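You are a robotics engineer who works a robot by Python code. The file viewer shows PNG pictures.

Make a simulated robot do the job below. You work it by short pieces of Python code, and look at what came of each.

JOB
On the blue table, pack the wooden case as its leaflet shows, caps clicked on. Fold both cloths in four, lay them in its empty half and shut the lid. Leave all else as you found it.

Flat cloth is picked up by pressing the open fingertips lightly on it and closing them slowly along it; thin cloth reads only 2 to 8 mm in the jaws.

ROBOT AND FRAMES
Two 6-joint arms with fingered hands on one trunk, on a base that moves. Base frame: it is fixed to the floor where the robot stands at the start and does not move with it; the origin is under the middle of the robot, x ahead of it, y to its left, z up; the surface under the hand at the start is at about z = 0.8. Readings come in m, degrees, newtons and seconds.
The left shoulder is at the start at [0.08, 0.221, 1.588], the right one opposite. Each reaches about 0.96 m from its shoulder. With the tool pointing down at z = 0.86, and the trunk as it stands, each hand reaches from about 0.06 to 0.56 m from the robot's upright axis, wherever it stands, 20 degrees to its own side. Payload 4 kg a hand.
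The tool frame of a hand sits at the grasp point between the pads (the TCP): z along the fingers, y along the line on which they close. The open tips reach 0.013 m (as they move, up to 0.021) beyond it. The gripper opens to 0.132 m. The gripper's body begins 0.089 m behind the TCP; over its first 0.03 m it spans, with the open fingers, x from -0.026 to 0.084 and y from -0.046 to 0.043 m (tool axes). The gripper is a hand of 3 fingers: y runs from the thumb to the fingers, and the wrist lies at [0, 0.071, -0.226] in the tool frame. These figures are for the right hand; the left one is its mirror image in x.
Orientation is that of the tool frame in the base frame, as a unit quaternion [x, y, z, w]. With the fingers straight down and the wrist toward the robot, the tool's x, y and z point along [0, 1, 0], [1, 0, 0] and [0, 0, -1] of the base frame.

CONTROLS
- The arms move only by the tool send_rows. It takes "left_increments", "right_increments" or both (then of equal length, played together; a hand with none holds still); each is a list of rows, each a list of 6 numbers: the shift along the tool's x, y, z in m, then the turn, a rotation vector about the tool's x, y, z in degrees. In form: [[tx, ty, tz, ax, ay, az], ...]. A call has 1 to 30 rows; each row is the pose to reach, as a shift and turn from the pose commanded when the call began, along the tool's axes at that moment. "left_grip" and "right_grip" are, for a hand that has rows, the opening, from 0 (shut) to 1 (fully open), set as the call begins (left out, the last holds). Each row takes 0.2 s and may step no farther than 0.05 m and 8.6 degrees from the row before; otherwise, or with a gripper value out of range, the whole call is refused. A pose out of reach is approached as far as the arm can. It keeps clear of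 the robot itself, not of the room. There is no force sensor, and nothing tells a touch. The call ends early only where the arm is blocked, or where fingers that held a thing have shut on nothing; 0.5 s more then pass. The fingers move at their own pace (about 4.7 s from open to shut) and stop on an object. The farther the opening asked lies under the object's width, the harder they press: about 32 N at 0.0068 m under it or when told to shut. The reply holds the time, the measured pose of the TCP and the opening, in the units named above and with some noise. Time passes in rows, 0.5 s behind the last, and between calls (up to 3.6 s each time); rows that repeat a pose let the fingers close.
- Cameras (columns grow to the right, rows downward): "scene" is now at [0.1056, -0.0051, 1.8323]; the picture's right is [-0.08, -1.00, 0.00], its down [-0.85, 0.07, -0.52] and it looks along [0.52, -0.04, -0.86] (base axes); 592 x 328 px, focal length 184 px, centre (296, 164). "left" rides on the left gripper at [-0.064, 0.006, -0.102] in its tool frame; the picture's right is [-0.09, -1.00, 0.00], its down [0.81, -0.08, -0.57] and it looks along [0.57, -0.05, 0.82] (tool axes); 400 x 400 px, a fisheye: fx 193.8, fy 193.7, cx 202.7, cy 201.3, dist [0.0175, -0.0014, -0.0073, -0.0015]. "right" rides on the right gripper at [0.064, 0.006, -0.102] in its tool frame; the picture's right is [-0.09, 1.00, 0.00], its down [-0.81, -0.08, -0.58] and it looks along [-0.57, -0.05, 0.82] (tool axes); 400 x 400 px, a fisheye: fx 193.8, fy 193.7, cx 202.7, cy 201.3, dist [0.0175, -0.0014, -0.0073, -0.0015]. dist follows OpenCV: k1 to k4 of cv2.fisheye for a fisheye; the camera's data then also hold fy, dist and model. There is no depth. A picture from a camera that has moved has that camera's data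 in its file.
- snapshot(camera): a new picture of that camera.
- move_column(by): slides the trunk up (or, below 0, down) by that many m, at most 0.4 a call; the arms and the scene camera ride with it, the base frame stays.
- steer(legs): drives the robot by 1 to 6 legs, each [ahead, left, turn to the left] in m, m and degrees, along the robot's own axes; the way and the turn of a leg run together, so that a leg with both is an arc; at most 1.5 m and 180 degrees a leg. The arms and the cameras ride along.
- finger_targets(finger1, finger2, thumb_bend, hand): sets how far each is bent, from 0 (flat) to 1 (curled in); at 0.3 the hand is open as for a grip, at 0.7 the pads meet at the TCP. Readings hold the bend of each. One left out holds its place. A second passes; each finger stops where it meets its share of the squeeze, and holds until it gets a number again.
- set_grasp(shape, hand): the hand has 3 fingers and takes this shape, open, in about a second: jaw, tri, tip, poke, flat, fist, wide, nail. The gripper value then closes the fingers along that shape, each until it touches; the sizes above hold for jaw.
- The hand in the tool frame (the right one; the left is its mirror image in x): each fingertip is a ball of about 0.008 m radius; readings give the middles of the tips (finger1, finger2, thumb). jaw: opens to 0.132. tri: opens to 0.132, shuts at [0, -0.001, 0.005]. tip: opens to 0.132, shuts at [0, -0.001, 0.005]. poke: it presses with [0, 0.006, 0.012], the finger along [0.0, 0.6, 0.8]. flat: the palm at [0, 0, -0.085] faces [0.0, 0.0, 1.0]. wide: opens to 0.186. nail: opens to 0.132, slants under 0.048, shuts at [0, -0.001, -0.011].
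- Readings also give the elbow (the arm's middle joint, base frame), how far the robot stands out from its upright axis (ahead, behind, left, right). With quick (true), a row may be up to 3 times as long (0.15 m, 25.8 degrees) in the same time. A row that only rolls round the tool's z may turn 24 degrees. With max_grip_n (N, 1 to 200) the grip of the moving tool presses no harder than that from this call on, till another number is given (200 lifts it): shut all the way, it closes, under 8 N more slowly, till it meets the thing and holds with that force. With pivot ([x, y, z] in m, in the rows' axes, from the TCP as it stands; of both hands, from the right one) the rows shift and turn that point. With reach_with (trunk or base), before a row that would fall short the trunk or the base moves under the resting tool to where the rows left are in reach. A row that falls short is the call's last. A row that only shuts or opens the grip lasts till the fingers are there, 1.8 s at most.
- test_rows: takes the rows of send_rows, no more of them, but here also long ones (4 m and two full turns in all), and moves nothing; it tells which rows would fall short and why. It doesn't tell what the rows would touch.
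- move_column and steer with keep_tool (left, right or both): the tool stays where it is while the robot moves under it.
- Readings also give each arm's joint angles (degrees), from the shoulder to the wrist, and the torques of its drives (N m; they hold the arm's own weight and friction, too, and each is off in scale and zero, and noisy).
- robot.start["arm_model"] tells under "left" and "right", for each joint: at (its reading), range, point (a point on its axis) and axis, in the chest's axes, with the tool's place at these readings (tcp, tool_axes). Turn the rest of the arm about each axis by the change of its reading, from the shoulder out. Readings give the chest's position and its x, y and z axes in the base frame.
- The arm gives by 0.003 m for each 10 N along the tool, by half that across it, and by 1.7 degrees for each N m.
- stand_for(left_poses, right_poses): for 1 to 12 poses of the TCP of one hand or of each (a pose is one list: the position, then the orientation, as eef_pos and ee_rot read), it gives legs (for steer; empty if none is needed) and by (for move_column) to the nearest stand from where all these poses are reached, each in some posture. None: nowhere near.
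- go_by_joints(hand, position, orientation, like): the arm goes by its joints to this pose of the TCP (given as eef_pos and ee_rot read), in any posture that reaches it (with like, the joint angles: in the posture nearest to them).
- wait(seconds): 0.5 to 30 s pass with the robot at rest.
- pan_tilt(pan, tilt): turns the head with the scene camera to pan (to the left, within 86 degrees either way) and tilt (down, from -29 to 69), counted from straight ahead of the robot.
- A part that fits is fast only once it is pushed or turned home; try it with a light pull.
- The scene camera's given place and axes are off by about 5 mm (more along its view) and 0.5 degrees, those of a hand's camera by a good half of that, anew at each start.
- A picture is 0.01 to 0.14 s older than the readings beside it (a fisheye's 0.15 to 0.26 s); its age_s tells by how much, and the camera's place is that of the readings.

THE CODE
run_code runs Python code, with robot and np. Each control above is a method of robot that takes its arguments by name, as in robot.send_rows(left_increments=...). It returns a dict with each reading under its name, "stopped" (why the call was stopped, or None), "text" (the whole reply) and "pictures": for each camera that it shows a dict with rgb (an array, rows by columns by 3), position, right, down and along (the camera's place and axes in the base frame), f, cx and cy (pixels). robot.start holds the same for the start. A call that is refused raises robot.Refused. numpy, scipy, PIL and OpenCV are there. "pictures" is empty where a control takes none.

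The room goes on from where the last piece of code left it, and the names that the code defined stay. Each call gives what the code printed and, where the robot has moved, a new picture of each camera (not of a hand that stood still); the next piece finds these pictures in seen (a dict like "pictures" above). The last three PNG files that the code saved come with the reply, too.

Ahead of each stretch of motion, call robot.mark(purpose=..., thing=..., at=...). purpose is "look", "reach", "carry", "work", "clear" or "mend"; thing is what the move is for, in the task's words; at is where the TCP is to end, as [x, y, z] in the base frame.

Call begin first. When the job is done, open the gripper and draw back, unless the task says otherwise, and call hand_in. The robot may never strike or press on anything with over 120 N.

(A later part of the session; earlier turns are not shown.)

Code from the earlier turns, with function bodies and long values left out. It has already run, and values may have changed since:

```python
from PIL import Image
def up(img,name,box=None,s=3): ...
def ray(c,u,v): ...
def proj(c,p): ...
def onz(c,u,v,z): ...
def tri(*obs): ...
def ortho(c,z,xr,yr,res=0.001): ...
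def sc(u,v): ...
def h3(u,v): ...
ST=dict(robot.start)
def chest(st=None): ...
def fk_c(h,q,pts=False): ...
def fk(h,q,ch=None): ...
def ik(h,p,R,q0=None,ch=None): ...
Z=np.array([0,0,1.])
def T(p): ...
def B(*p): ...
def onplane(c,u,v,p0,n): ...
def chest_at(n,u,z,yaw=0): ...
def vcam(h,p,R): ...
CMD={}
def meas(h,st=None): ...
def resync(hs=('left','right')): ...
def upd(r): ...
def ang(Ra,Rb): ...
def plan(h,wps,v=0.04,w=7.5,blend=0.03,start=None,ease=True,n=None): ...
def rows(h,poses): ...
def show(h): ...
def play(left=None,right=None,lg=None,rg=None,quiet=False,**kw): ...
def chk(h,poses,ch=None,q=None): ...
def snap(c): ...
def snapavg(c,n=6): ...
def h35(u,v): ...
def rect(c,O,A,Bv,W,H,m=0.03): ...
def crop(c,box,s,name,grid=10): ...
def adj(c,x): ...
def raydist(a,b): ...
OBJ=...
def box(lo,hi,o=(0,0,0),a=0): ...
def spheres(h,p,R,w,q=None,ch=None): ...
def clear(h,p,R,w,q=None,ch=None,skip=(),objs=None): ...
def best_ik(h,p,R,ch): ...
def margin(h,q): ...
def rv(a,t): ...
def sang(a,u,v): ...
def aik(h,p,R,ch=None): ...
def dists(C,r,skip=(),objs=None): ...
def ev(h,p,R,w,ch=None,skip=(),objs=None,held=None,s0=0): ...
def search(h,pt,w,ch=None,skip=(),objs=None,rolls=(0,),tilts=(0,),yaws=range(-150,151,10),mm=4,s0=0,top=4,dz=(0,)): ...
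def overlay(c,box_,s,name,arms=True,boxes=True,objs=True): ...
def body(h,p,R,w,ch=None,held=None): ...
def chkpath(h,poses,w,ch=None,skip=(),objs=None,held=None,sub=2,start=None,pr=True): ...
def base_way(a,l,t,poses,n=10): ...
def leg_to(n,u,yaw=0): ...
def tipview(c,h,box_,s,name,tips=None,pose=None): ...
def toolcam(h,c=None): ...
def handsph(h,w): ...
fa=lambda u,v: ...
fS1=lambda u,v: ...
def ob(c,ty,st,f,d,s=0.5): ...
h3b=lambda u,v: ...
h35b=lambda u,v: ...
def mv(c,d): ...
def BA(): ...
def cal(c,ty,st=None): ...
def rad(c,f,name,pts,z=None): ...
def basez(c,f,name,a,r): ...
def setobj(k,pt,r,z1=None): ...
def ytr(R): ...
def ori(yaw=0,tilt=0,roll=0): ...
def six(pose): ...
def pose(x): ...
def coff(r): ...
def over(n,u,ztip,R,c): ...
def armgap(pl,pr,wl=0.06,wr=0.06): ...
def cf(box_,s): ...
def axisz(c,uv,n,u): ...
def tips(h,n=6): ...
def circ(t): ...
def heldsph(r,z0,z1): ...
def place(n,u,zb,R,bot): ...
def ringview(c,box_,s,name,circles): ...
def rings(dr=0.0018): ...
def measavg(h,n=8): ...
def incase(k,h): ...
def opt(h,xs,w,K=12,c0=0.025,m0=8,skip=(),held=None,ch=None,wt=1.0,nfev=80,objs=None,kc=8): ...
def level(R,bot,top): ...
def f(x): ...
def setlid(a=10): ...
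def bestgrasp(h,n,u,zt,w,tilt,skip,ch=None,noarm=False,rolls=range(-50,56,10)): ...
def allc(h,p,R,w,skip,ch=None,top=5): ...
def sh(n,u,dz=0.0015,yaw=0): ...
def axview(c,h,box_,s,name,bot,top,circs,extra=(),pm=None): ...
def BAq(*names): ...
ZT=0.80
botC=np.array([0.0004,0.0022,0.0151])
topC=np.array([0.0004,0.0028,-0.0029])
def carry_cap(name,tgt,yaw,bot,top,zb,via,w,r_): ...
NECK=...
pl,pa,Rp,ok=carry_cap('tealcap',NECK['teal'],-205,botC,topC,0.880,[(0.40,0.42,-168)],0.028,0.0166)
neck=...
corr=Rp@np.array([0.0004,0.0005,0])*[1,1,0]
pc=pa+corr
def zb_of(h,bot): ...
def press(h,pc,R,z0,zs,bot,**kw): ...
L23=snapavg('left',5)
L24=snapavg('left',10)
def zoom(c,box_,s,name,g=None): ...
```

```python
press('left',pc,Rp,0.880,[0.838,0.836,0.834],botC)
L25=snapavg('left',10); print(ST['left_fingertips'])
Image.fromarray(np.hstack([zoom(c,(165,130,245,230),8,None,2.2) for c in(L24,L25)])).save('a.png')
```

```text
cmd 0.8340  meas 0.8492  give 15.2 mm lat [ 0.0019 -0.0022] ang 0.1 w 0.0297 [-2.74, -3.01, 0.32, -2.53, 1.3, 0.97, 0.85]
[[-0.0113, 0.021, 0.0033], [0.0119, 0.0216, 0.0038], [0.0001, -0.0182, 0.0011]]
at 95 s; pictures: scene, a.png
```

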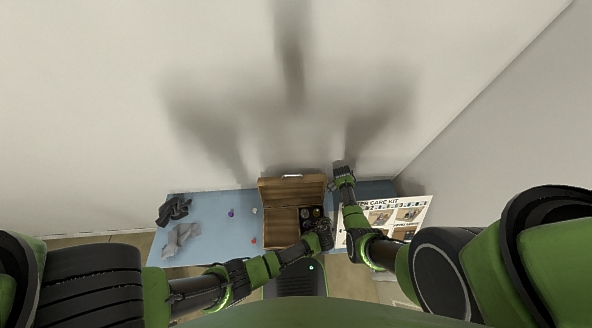

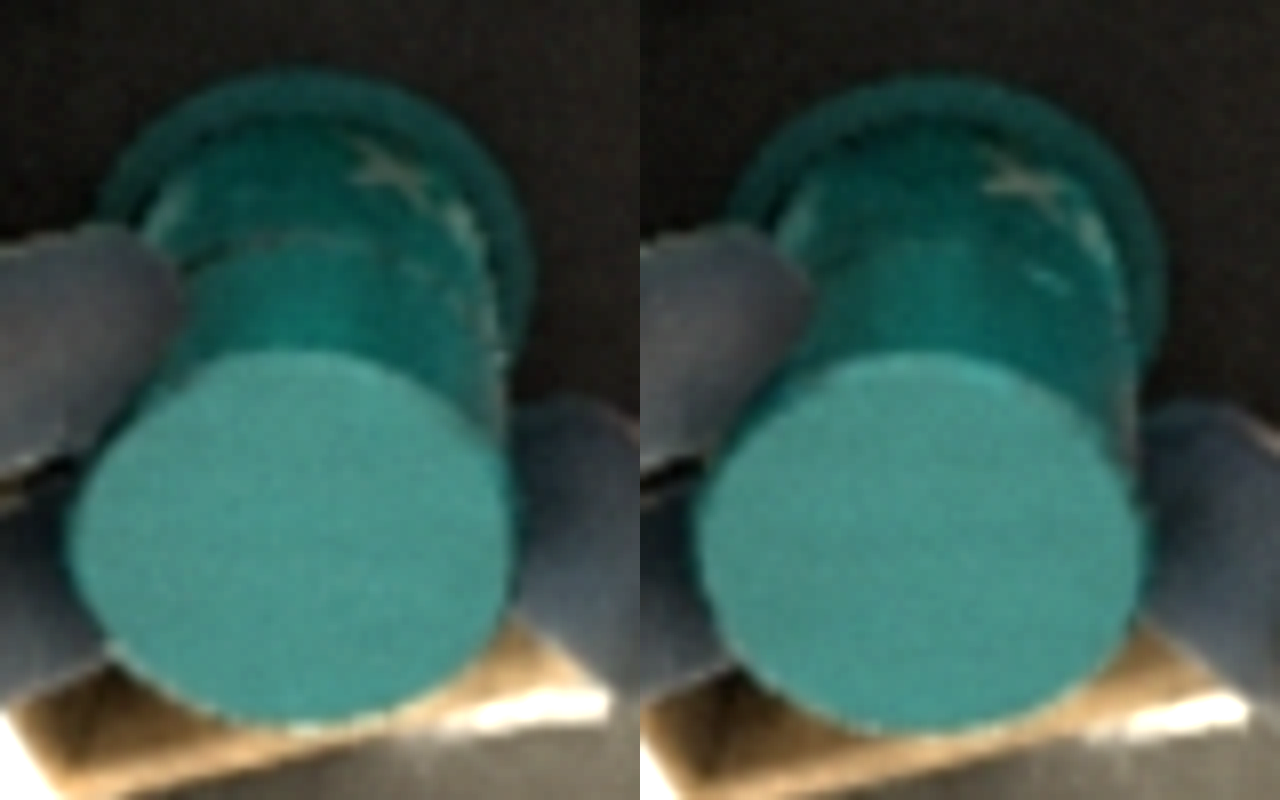

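```python
robot.mark(purpose='work',thing='teal cap',at=(pc-Z*0.021).tolist())
press('left',pc,Rp,0.880,[0.843,0.852,0.857,0.859],botC)
L26=snapavg('left',10); print(ST['left_fingertips'])
Image.fromarray(np.hstack([zoom(c,(165,130,245,230),8,None,2.2) for c in(L25,L26)])).save('a.png')
```

```text
cmd 0.8590  meas 0.8584  give -0.6 mm lat [ 0.0003 -0.0001] ang 0.3 w 0.0284 [0.22, 7.94, 0.51, 9.61, -0.67, 0.18, -0.02]
[[-0.0123, 0.02, 0.0048], [0.0115, 0.0226, 0.0051], [0.0001, -0.0172, 0.0023]]
at 97 s; pictures: scene, left, a.png
```

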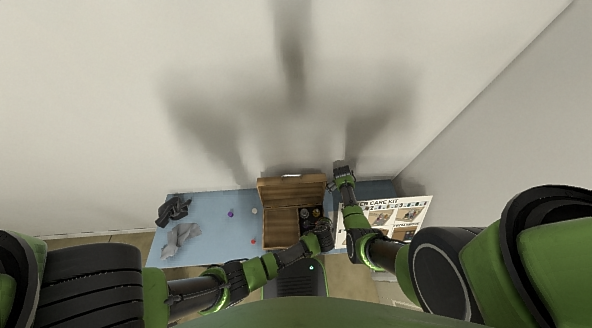

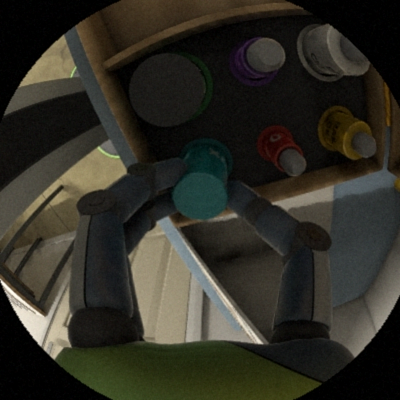

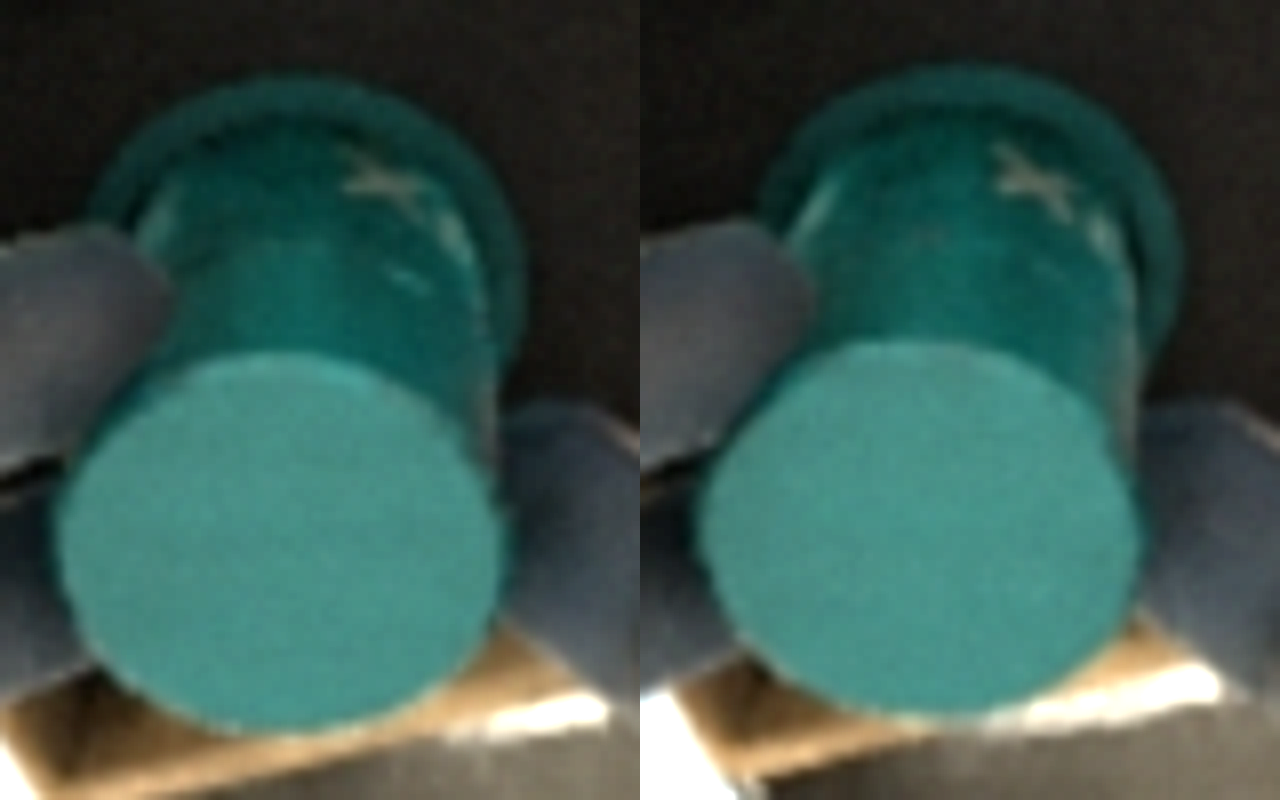

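```python
robot.mark(purpose='work',thing='teal cap',at=(pc-Z*0.027).tolist())
press('left',pc,Rp,0.880,[0.855,0.853],botC)
del OBJ['tealcap']; OBJ['teal'][4]=0.873
def reach_cap(name,yaw,ztip,r_,via,wrel,wopen,dx=0.0):
    R=ori(yaw); pg=over(*OBJ[name][:2],ztip,R,coff(r_))+R[:,0]*dx-B(0.0005,0.0005,0); p0,R0_=CMD['left']; zt=0.912
    pl=[(p0,R0_)]+plan('left',[(B(*T(p0)[:2],zt),R0_)]+[(B(n,u,zt),ori(y)) for n,u,y in via]+[(B(*T(pg)[:2],0.885),R),(pg+Z*0.002,R)],blend=0.03)+[(pg,R)]
    chkpath('left',pl,wopen,skip=('table',)); m,cm=chkpath('left',pl[4:],wopen,skip=(name,'table'),start=pl[3],pr=False); g=min(armgap(x,CMD['right'],0.03,0.036) for x in pl); print(m,cm,g)
    return pl,pg,R,(m>3 and cm>0.006 and g>0.015)
OBJ['redcap'][3:]=[ZT,0.8212]
pl,pg,Rc,ok=reach_cap('redcap',-158,0.8118,0.0096,[(0.40,0.30,-183)],0.036,0.036,dx=0.0008)
if ok:
    robot.mark(purpose='reach',thing='red cap',at=pg.tolist())
    r=play(left=pl,lg=0.036/0.132)
    L27=snapavg('left',6)
    overlay(cal(L27,'left'),(140,130,280,250),7,'a.png',arms=False,boxes=False)
```

```text
cmd 0.8530  meas 0.8526  give -0.4 mm lat [0.0004 0.0002] ang 0.3 w 0.0284 [-0.38, 7.89, 0.31, 9.34, -0.75, 0.21, 0.1]
left 15 rows: m39/2teal m39/2teal m39/15teal m40/30 m42/36 m44/49 m43/54 m40/50 m37/43 m34/37 m33/33 m34/27cleft m35/10redca m37/9redca m38/9redca
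33.6 0.0184 0.041
left T [0.4053 0.4612 0.817 ] err [0.0003 0.0004 0.0005] ang 0.2 w 0.0376 q [-22.0, -28.3, 0.0, 89.8, -44.8, -39.2, -106.5]
at 103 s; pictures: scene, left, a.png
```

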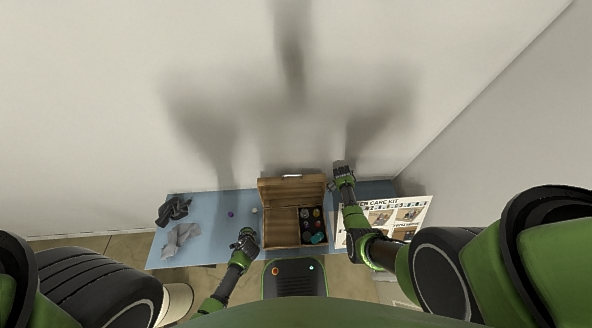

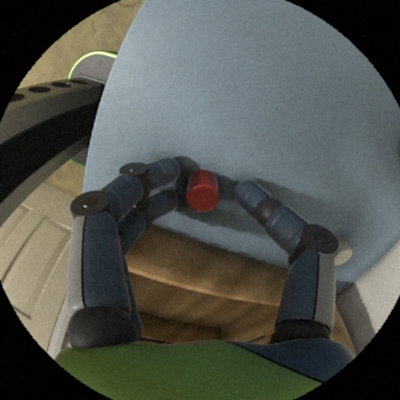

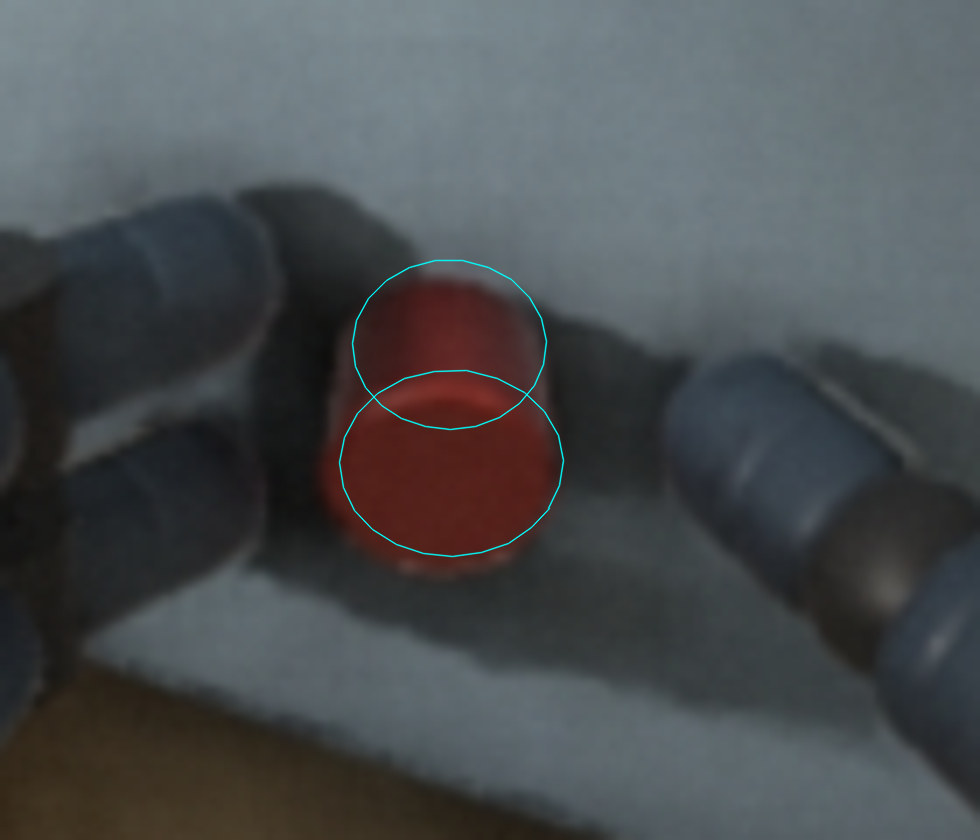

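```python
def grip_cap(h,hc,r_,f=28):
    r=play(**{h:[CMD[h]],('lg' if h=='left' else 'rg'):0.0},max_grip_n=f)
    tp=np.array(ST[h+'_fingertips']); c=circ(tp)[0]; zb=T(meas(h)[0])[2]-ZT; bot=np.array([c[0],c[1],zb]); top=bot-[0,0,hc]; print(tp,circ(tp),bot)
    im=snapavg(h,6); f=axview(cal(im,h),h,(160,140,250,230),11,'a.png',bot,top,((bot[2],r_),(top[2],r_)))
    return im,f,bot,top
L28,fL28,botC,topC=grip_cap('left',0.0215,0.0098)
```

```text
left T [0.4053 0.4612 0.8166] err [0.0004 0.0005 0.0001] ang 0.2 w 0.0116 q [-22.0, -28.2, 0.0, 89.7, -44.8, -39.2, -106.5]
[[-0.0119  0.01    0.005 ]
 [ 0.0121  0.0116  0.0047]
 [-0.0008 -0.0141  0.0025]] (array([0.0007, 0.0012]), np.float64(0.00739218830337245)) [0.0007 0.0012 0.0166]
at 105 s; pictures: scene, left, a.png
```

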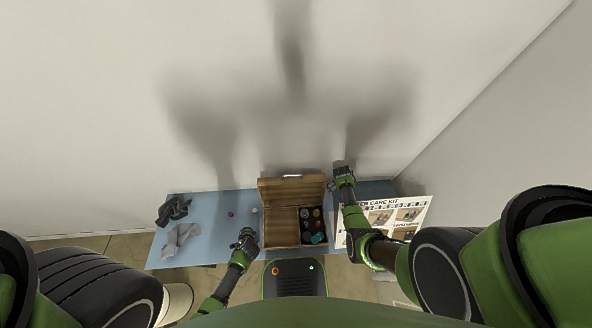

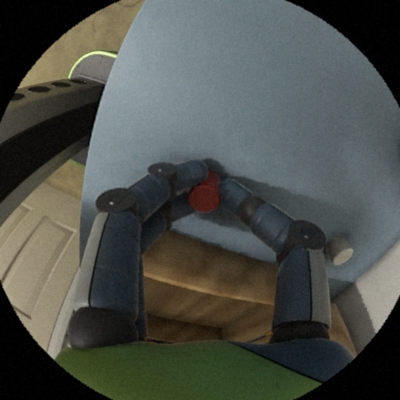

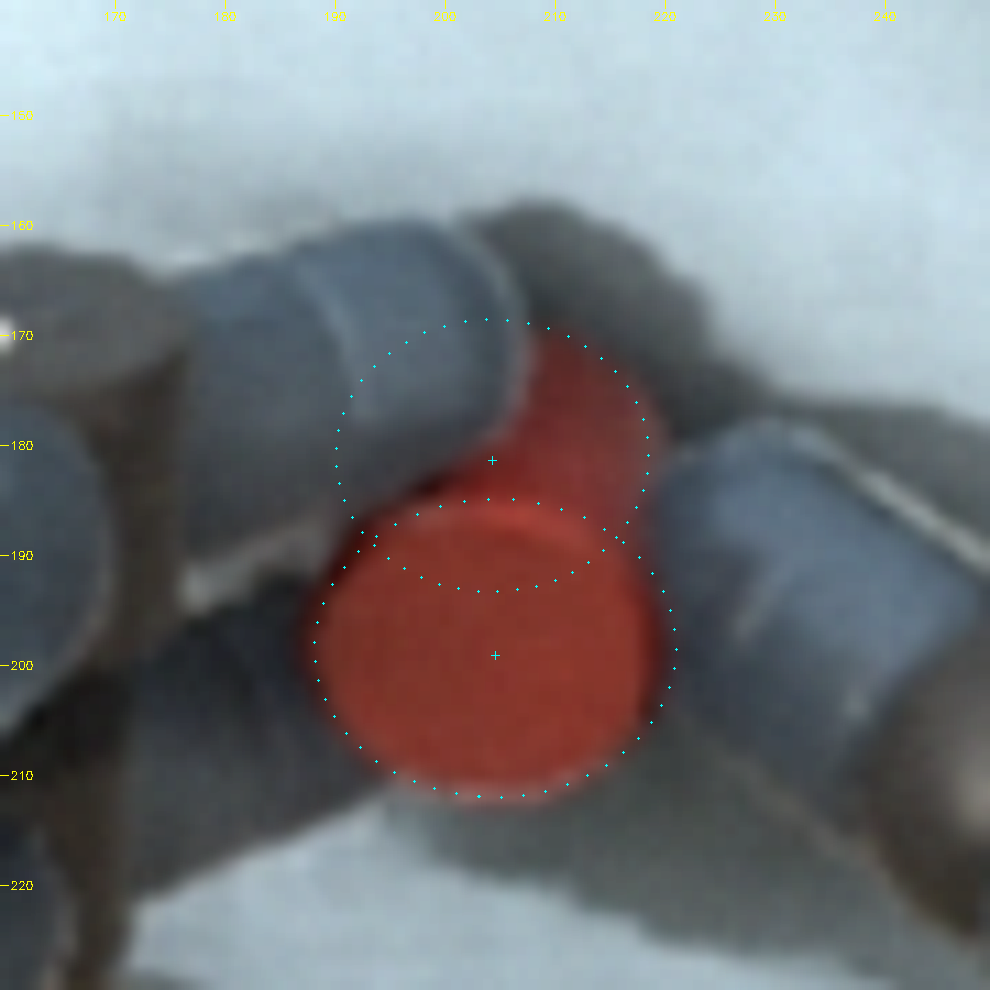

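```python
botC=np.array([0.0007,0.0003,0.0166]); topC=np.array([0.0009,0.0018,-0.005])
pl,pa,Rp,ok=carry_cap('redcap',NECK['red'],-205,botC,topC,0.886,[(0.42,0.38,-168)],0.014,0.0098)
if ok:
    robot.mark(purpose='carry',thing='red cap',at=(pa-Z*0.027).tolist())
    r=play(left=pl)
    L29=snapavg('left',8); print(ST['left_fingertips'])
    fL29=axview(cal(L29,'left'),'left',(155,125,255,225),11,'a.png',botC,topC,((botC[2],0.0098),(topC[2],0.0098)),rings()+neck('red',((0.859,0.0096),(0.859,0.0075),(0.875,0.004))))
```

```text
left 14 rows: m36/12table m34/24cleft m35/26cleft m36/40 m38/58 m40/74 m43/78 m46/62 m44/40 m40/35 m36/31 m33/24red m34/12red m34/11red
34.8 0.0243 0.026
left T [0.4658 0.119  0.9019] err [ 0.0001 -0.0008 -0.0006] ang 0.1 w 0.0112 q [-59.1, 4.1, 0.0, 78.2, -23.5, -53.4, -136.8]
[[-0.0121, 0.008, 0.005], [0.0119, 0.0109, 0.0041], [-0.0007, -0.015, 0.0029]]
at 108 s; pictures: scene, left, a.png
```

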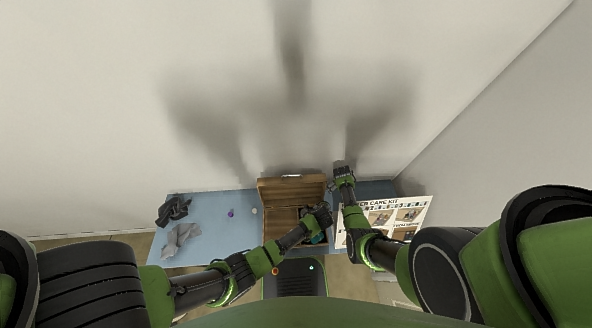

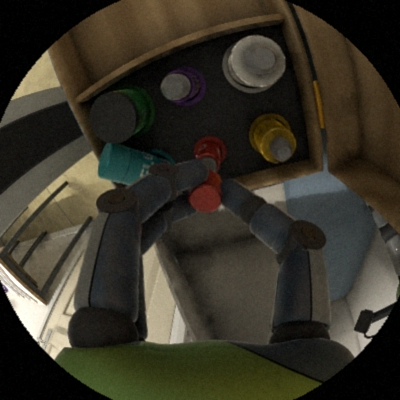

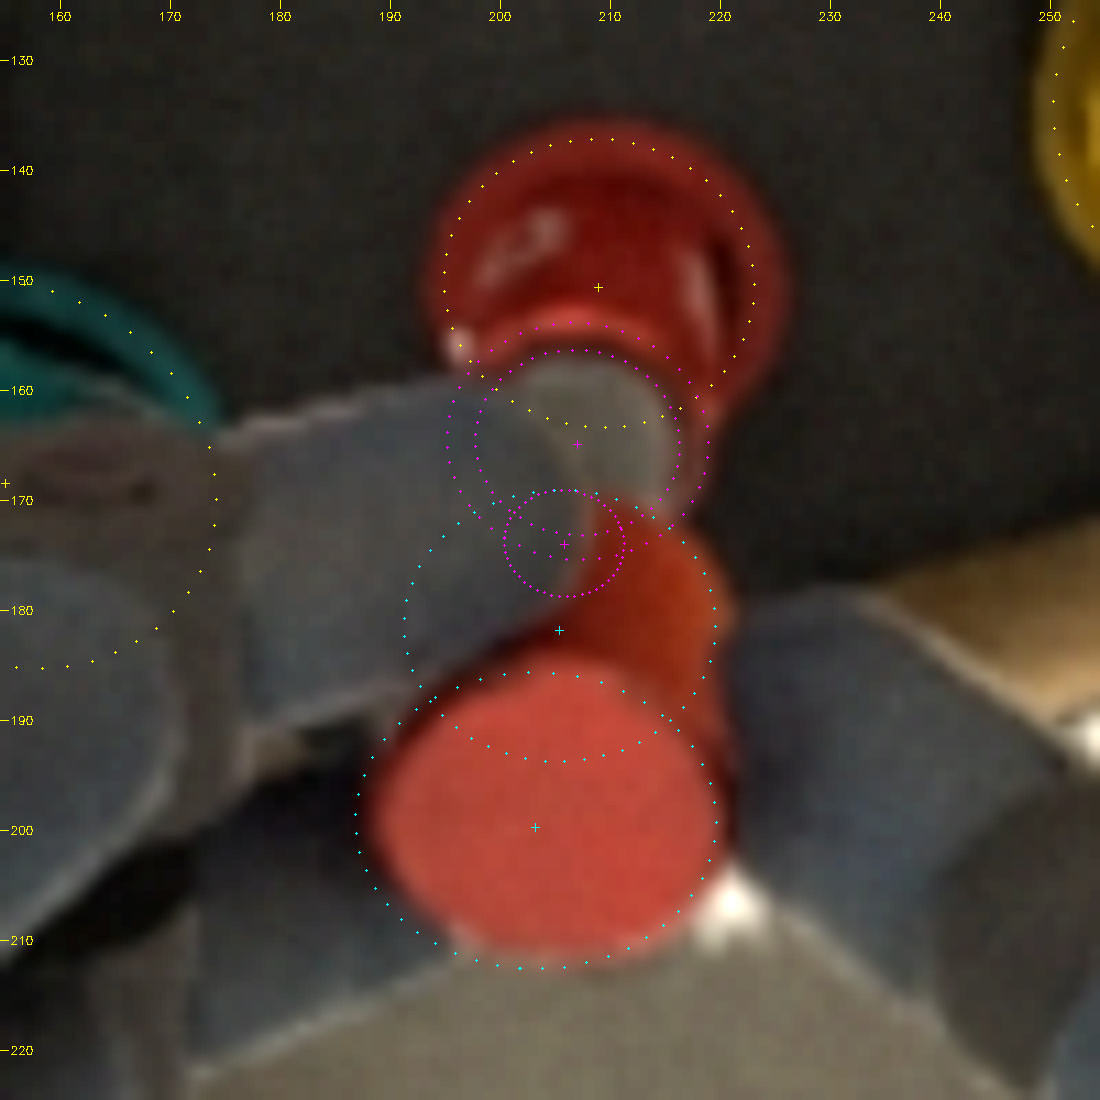

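```python
fT=ringview(cal(L29,'left'),(70,80,210,220),9,'a.png',rings()+neck('teal',((0.853,0.0166),(0.872,0.0166))))
S4=snapavg('scene',8); ringview(cal(S4,'scene'),(285,195,345,255),16,'b.png',rings())
zoom(L27,(130,260,300,350),7,'c.png')
```

```text
at 108 s; pictures: a.png, b.png, c.png
```

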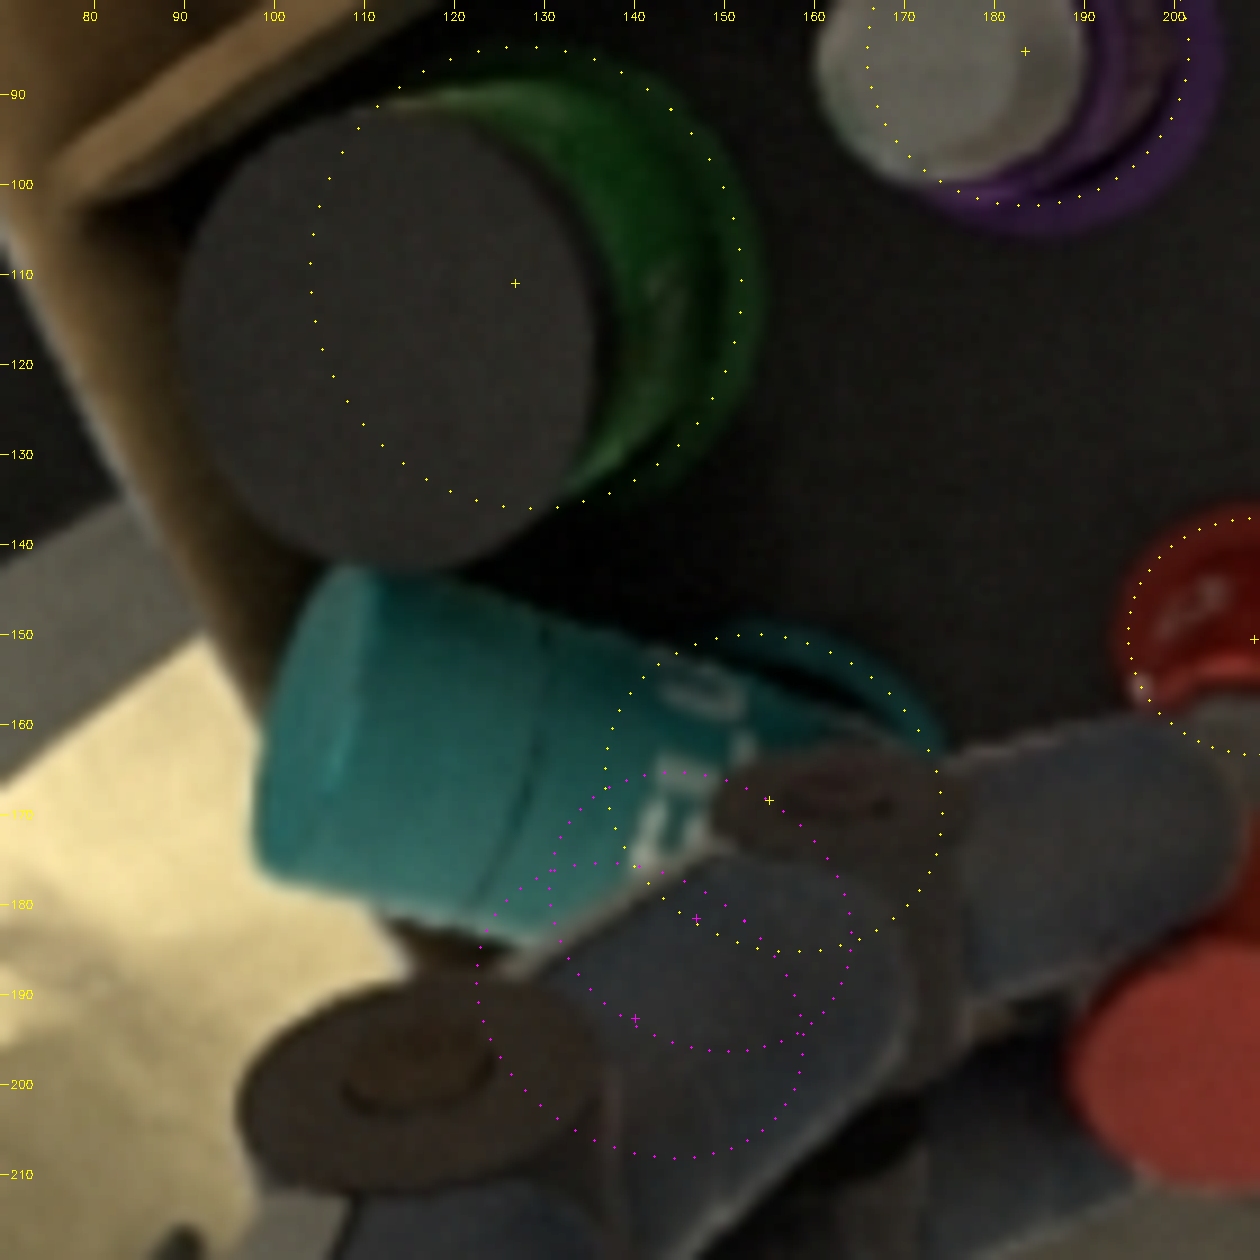

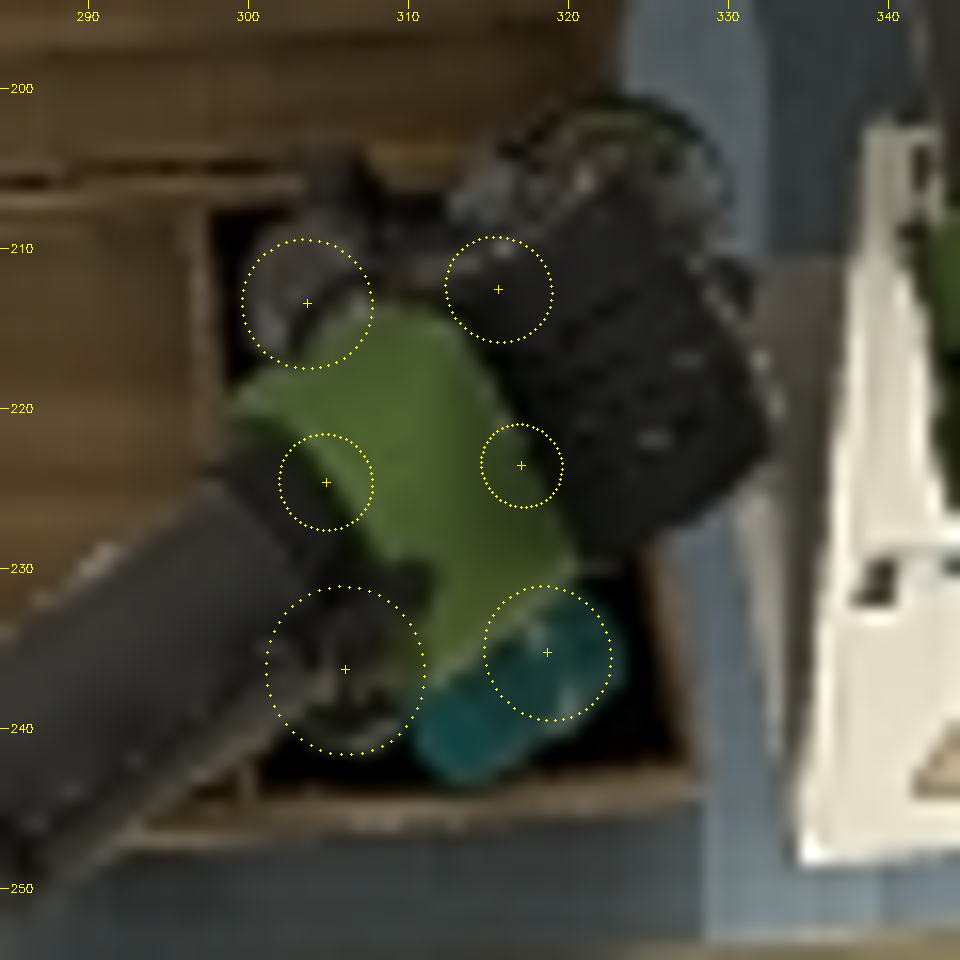

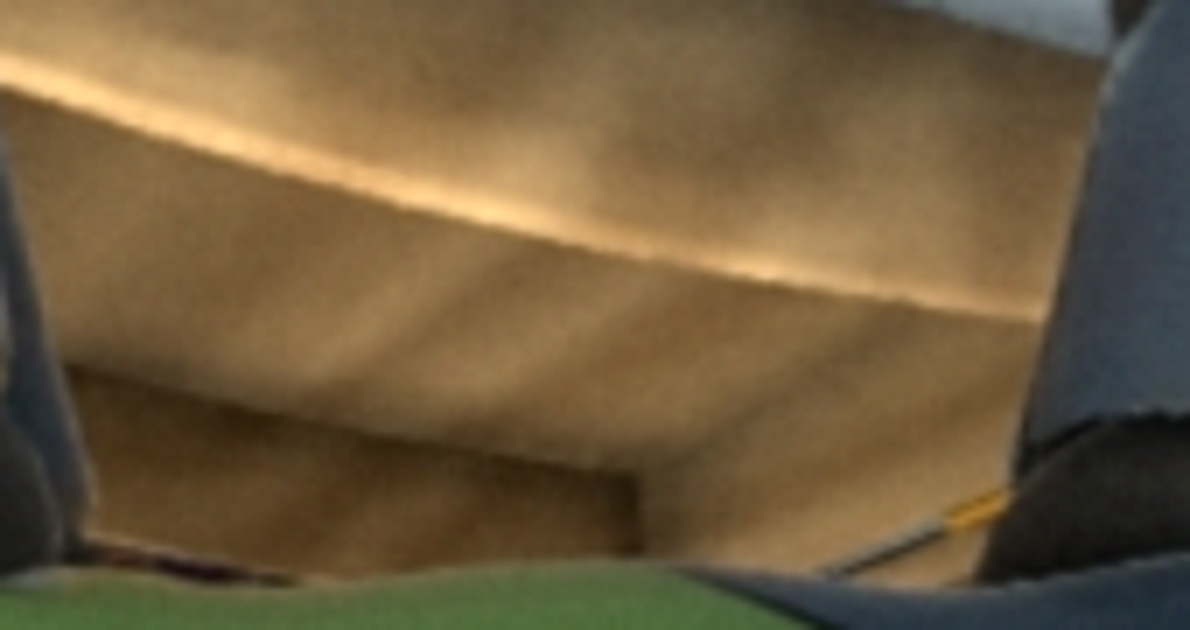

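```python
corr=Rp@np.array([-0.0009,0.0013,0])*[1,1,0]; pc=pa+corr
robot.mark(purpose='work',thing='red cap',at=(pc-Z*0.03).tolist())
press('left',pc,Rp,0.886,[0.882,0.876,0.870,0.865,0.860,0.856,0.852,0.849],botC)
L30=snapavg('left',10); print(ST['left_fingertips'])
Image.fromarray(np.hstack([zoom(c,(165,130,245,230),8,None,2.0) for c in(L29,L30)])).save('a.png')
```

```text
cmd 0.8490  meas 0.8567  give 7.7 mm lat [ 0.0015 -0.0025] ang 0.2 w 0.0125 [-0.41, 4.15, 0.0, 4.0, -0.25, 0.23, 0.23]
[[-0.0116, 0.0078, 0.0037], [0.0123, 0.0093, 0.003], [0.0008, -0.0139, 0.0027]]
at 110 s; pictures: scene, left, a.png
```

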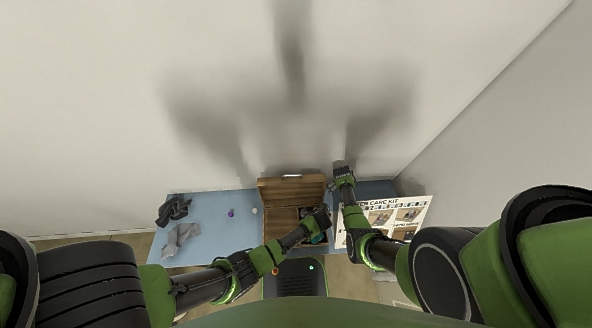

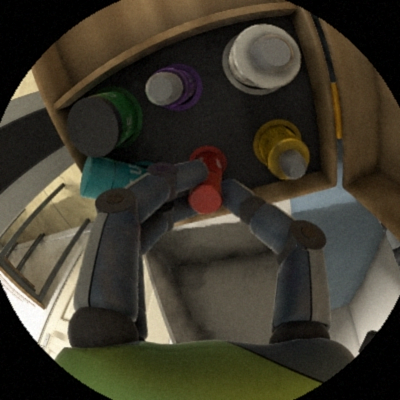

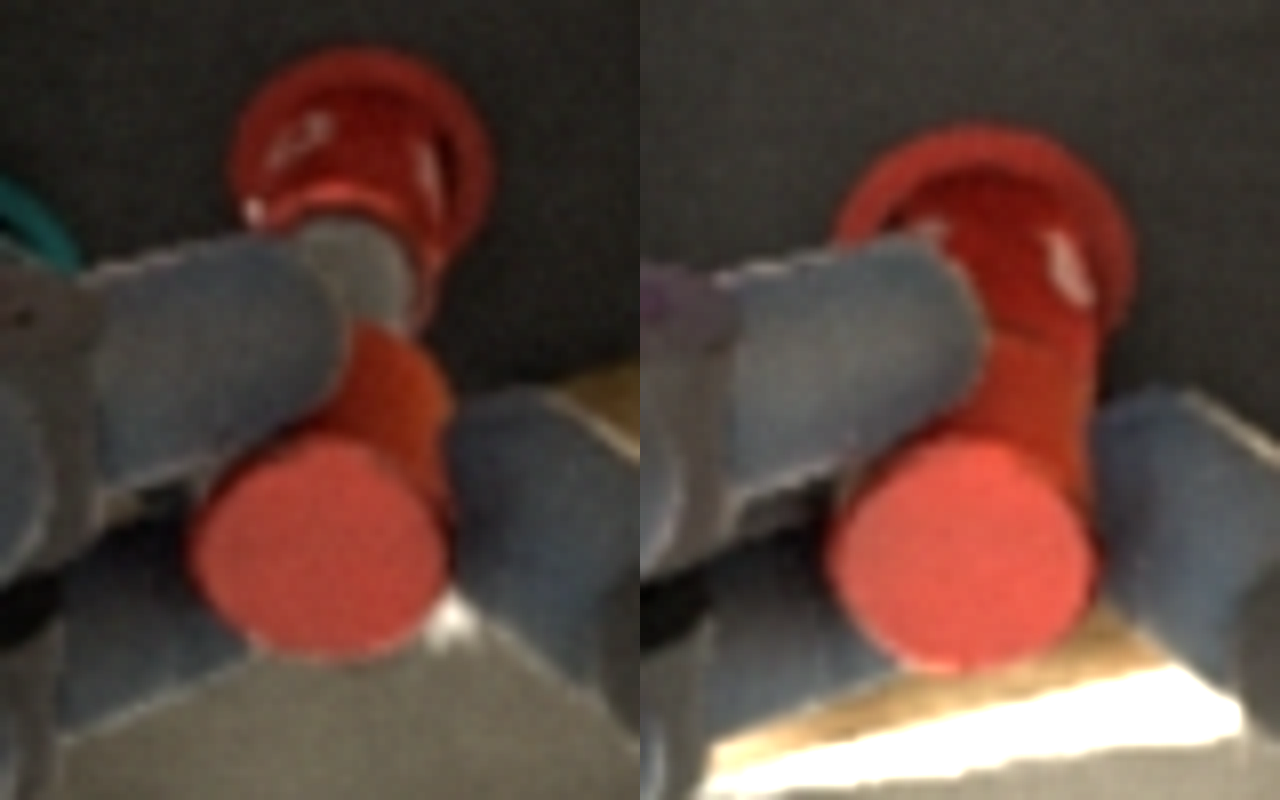

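```python
def press2(h,pc,R,z0,zs,bot,zc,lat):
    pl=[(pc+Z*(z-z0)+B(*lat,0)*max(0,zc-z),R) for z in zs]
    r=play(**{h:pl},quiet=True); p,Rm=meas(h)
    print('cmd %.4f  meas %.4f  give %.1f mm'%(zs[-1],zb_of(h,bot),1000*(zb_of(h,bot)-zs[-1])),'lat',T(p-pc)[:2].round(4),'ang %.1f'%ang(Rm,R),'w',ST[h+'_width'],ST[h+'_joint torques']); return r
press2('left',pc,Rp,0.886,[0.845,0.842,0.8405],botC,0.859,(-0.13,0.2))
L31=snapavg('left',10); print(ST['left_fingertips'])
robot.mark(purpose='work',thing='red cap',at=(pc-Z*0.022).tolist())
press2('left',pc,Rp,0.886,[0.849,0.857,0.862,0.864],botC,0.859,(-0.13,0.2))
L32=snapavg('left',10); print(ST['left_fingertips'])
Image.fromarray(np.hstack([zoom(c,(165,130,245,230),8,None,2.0) for c in(L31,L32)])).save('a.png')
```

```text
cmd 0.8405  meas 0.8545  give 14.0 mm lat [ 0.0011 -0.002 ] ang 0.5 w 0.0149 [0.05, -4.47, 0.14, -2.3, 0.13, -0.79, 0.06]
[[-0.0126, 0.0078, 0.004], [0.0121, 0.0094, 0.0033], [-0.0005, -0.0142, 0.0018]]
cmd 0.8640  meas 0.8637  give -0.3 mm lat [-0.0001 -0.0007] ang 0.3 w 0.0139 [-0.11, 9.07, 0.17, 9.59, -0.56, 0.26, 0.01]
[[-0.0112, 0.0092, 0.0041], [0.0125, 0.0092, 0.0037], [-0.0005, -0.0142, 0.0018]]
at 112 s; pictures: scene, left, a.png
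```

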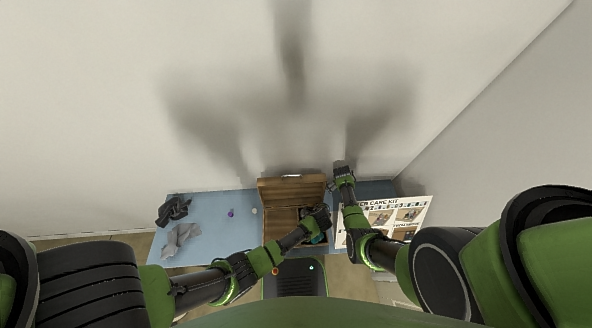

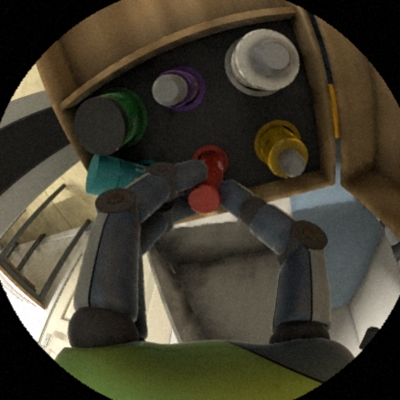

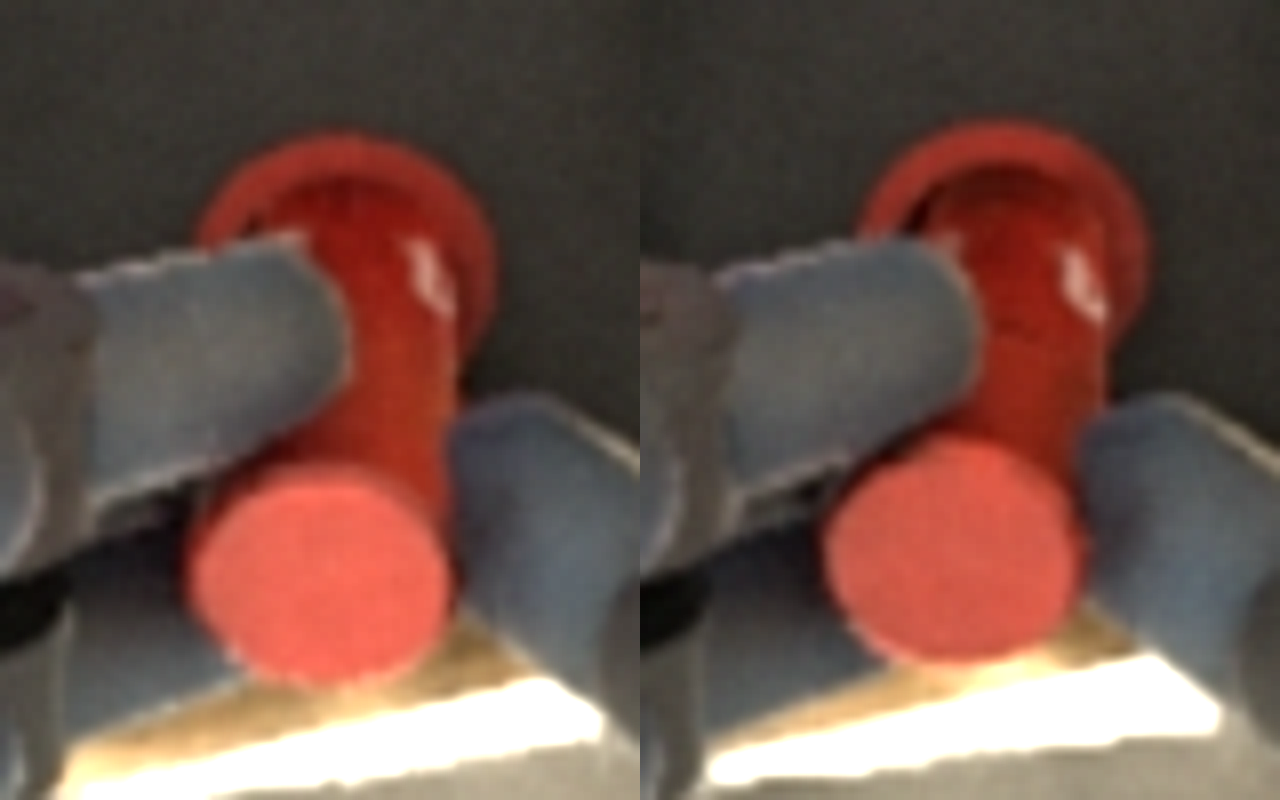

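```python
robot.mark(purpose='work',thing='red cap',at=(pc-Z*0.028).tolist())
press2('left',pc,Rp,0.886,[0.860,0.858],botC,0.859,(0,0))
del OBJ['redcap']; OBJ['red'][4]=0.881
c29=cal(L29,'left'); S4c=cal(S4,'scene')
ptop,e=tri((c29,*fT(312,720)),(S4c,*cf((285,195),16)(470,730))); print(T(ptop),e)
p0,R0_=CMD['left']
robot.mark(purpose='clear',thing='red cap',at=(p0+Z*0.04).tolist())
r=play(left=[(p0,R0_)]*3,lg=0.036/0.132,quiet=True); print(ST['left_width'],ST['left_fingertips'],ST['t'])
L33=snapavg('left',8)
fT2=ringview(cal(L33,'left'),(60,100,260,240),7,'a.png',rings())
```

```text
cmd 0.8580  meas 0.8581  give 0.1 mm lat [-0.0001  0.    ] ang 0.3 w 0.0139 [-0.57, 10.45, 0.11, 9.49, -0.79, 0.4, 0.07]
[0.3785 0.1534 0.8583] [0.0023, 0.0023]
0.037 [[-0.0117, 0.0264, 0.0047], [0.0121, 0.0262, 0.0046], [0.0002, -0.0275, 0.0039]] 114.6
at 115 s; pictures: scene, left, a.png
```

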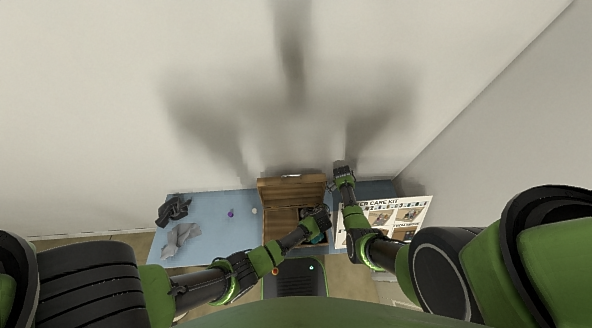

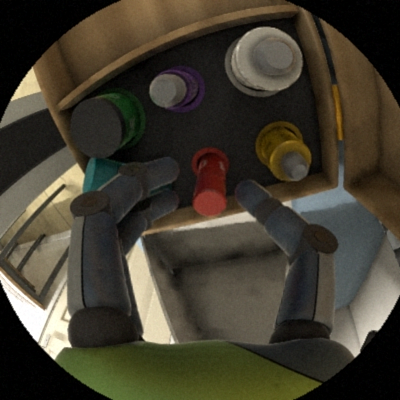

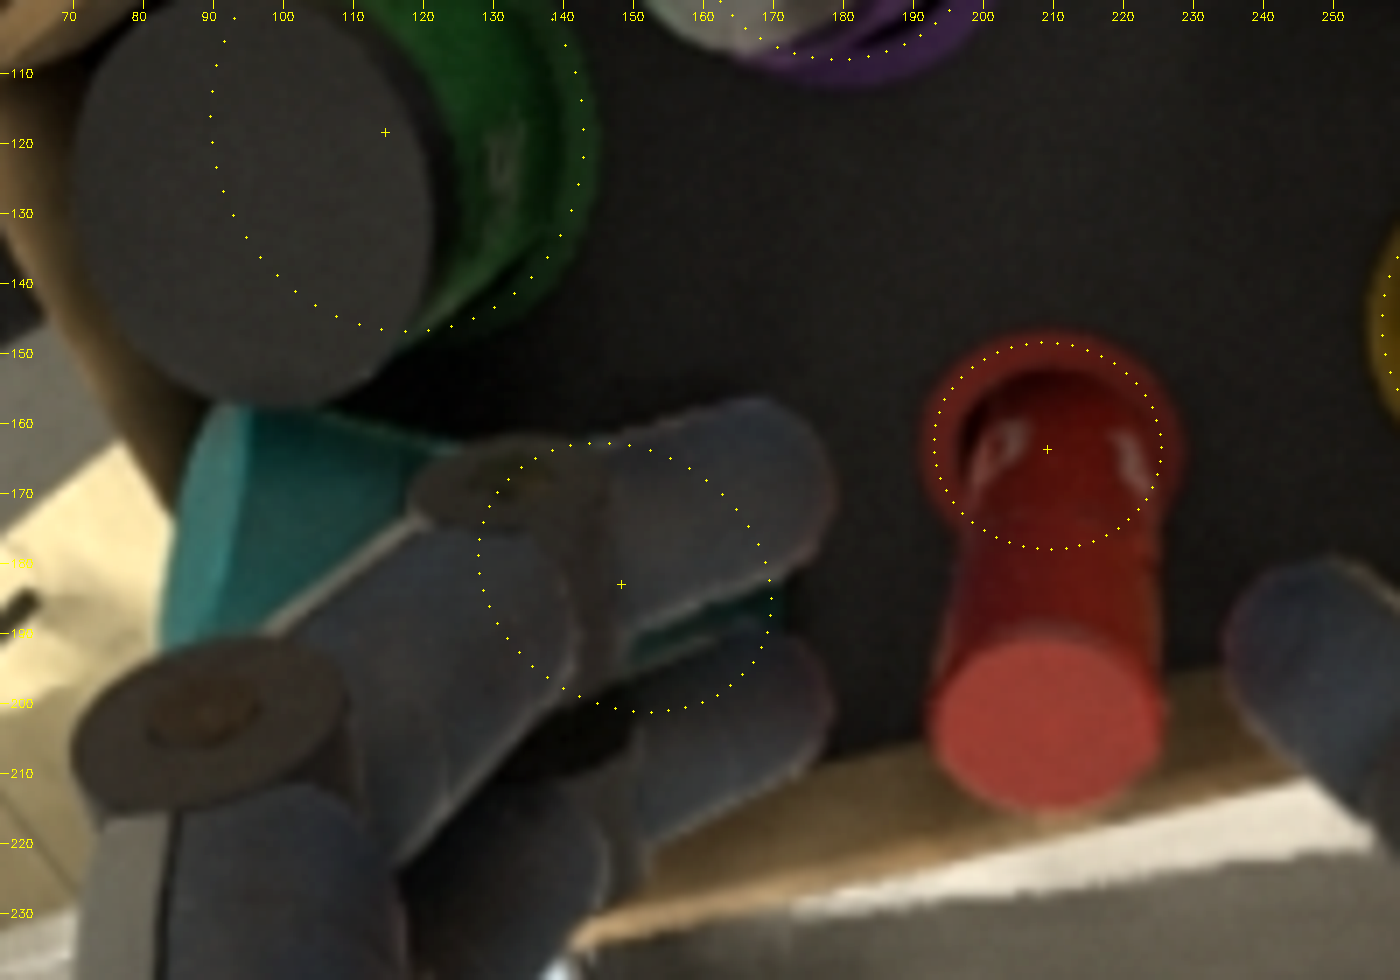

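```python
Rm_=ori(-212); pv=B(0.392,0.138,0.915)
pl=plan('left',[(p0+Z*0.04,R0_),(pv+B(0.001,0,0),Rm_)],blend=0.015,v=0.03)+[(pv,Rm_)]
chkpath('left',pl,0.04); print(min(armgap(x,CMD['right'],0.04,0.036) for x in pl))
robot.mark(purpose='mend',thing='teal bottle',at=pv.tolist())
r=play(left=pl)
L34=snapavg('left',10)
fT3=ringview(cal(L34,'left'),(120,90,300,240),8,'a.png',rings())
fT4=ringview(cal(L32,'left'),(70,130,190,220),9,'b.png',[])
```

```text
left 7 rows: m36/5teal m34/11red m34/17red m35/19red m36/26red m38/28teal m38/29teal
0.029
left T [0.3929 0.1376 0.9142] err [ 0.0009 -0.0004 -0.0008] ang 0.2 w 0.0366 q [-68.9, -6.4, 0.0, 90.9, -28.6, -54.0, -132.6]
at 116 s; pictures: scene, left, a.png, b.png
```

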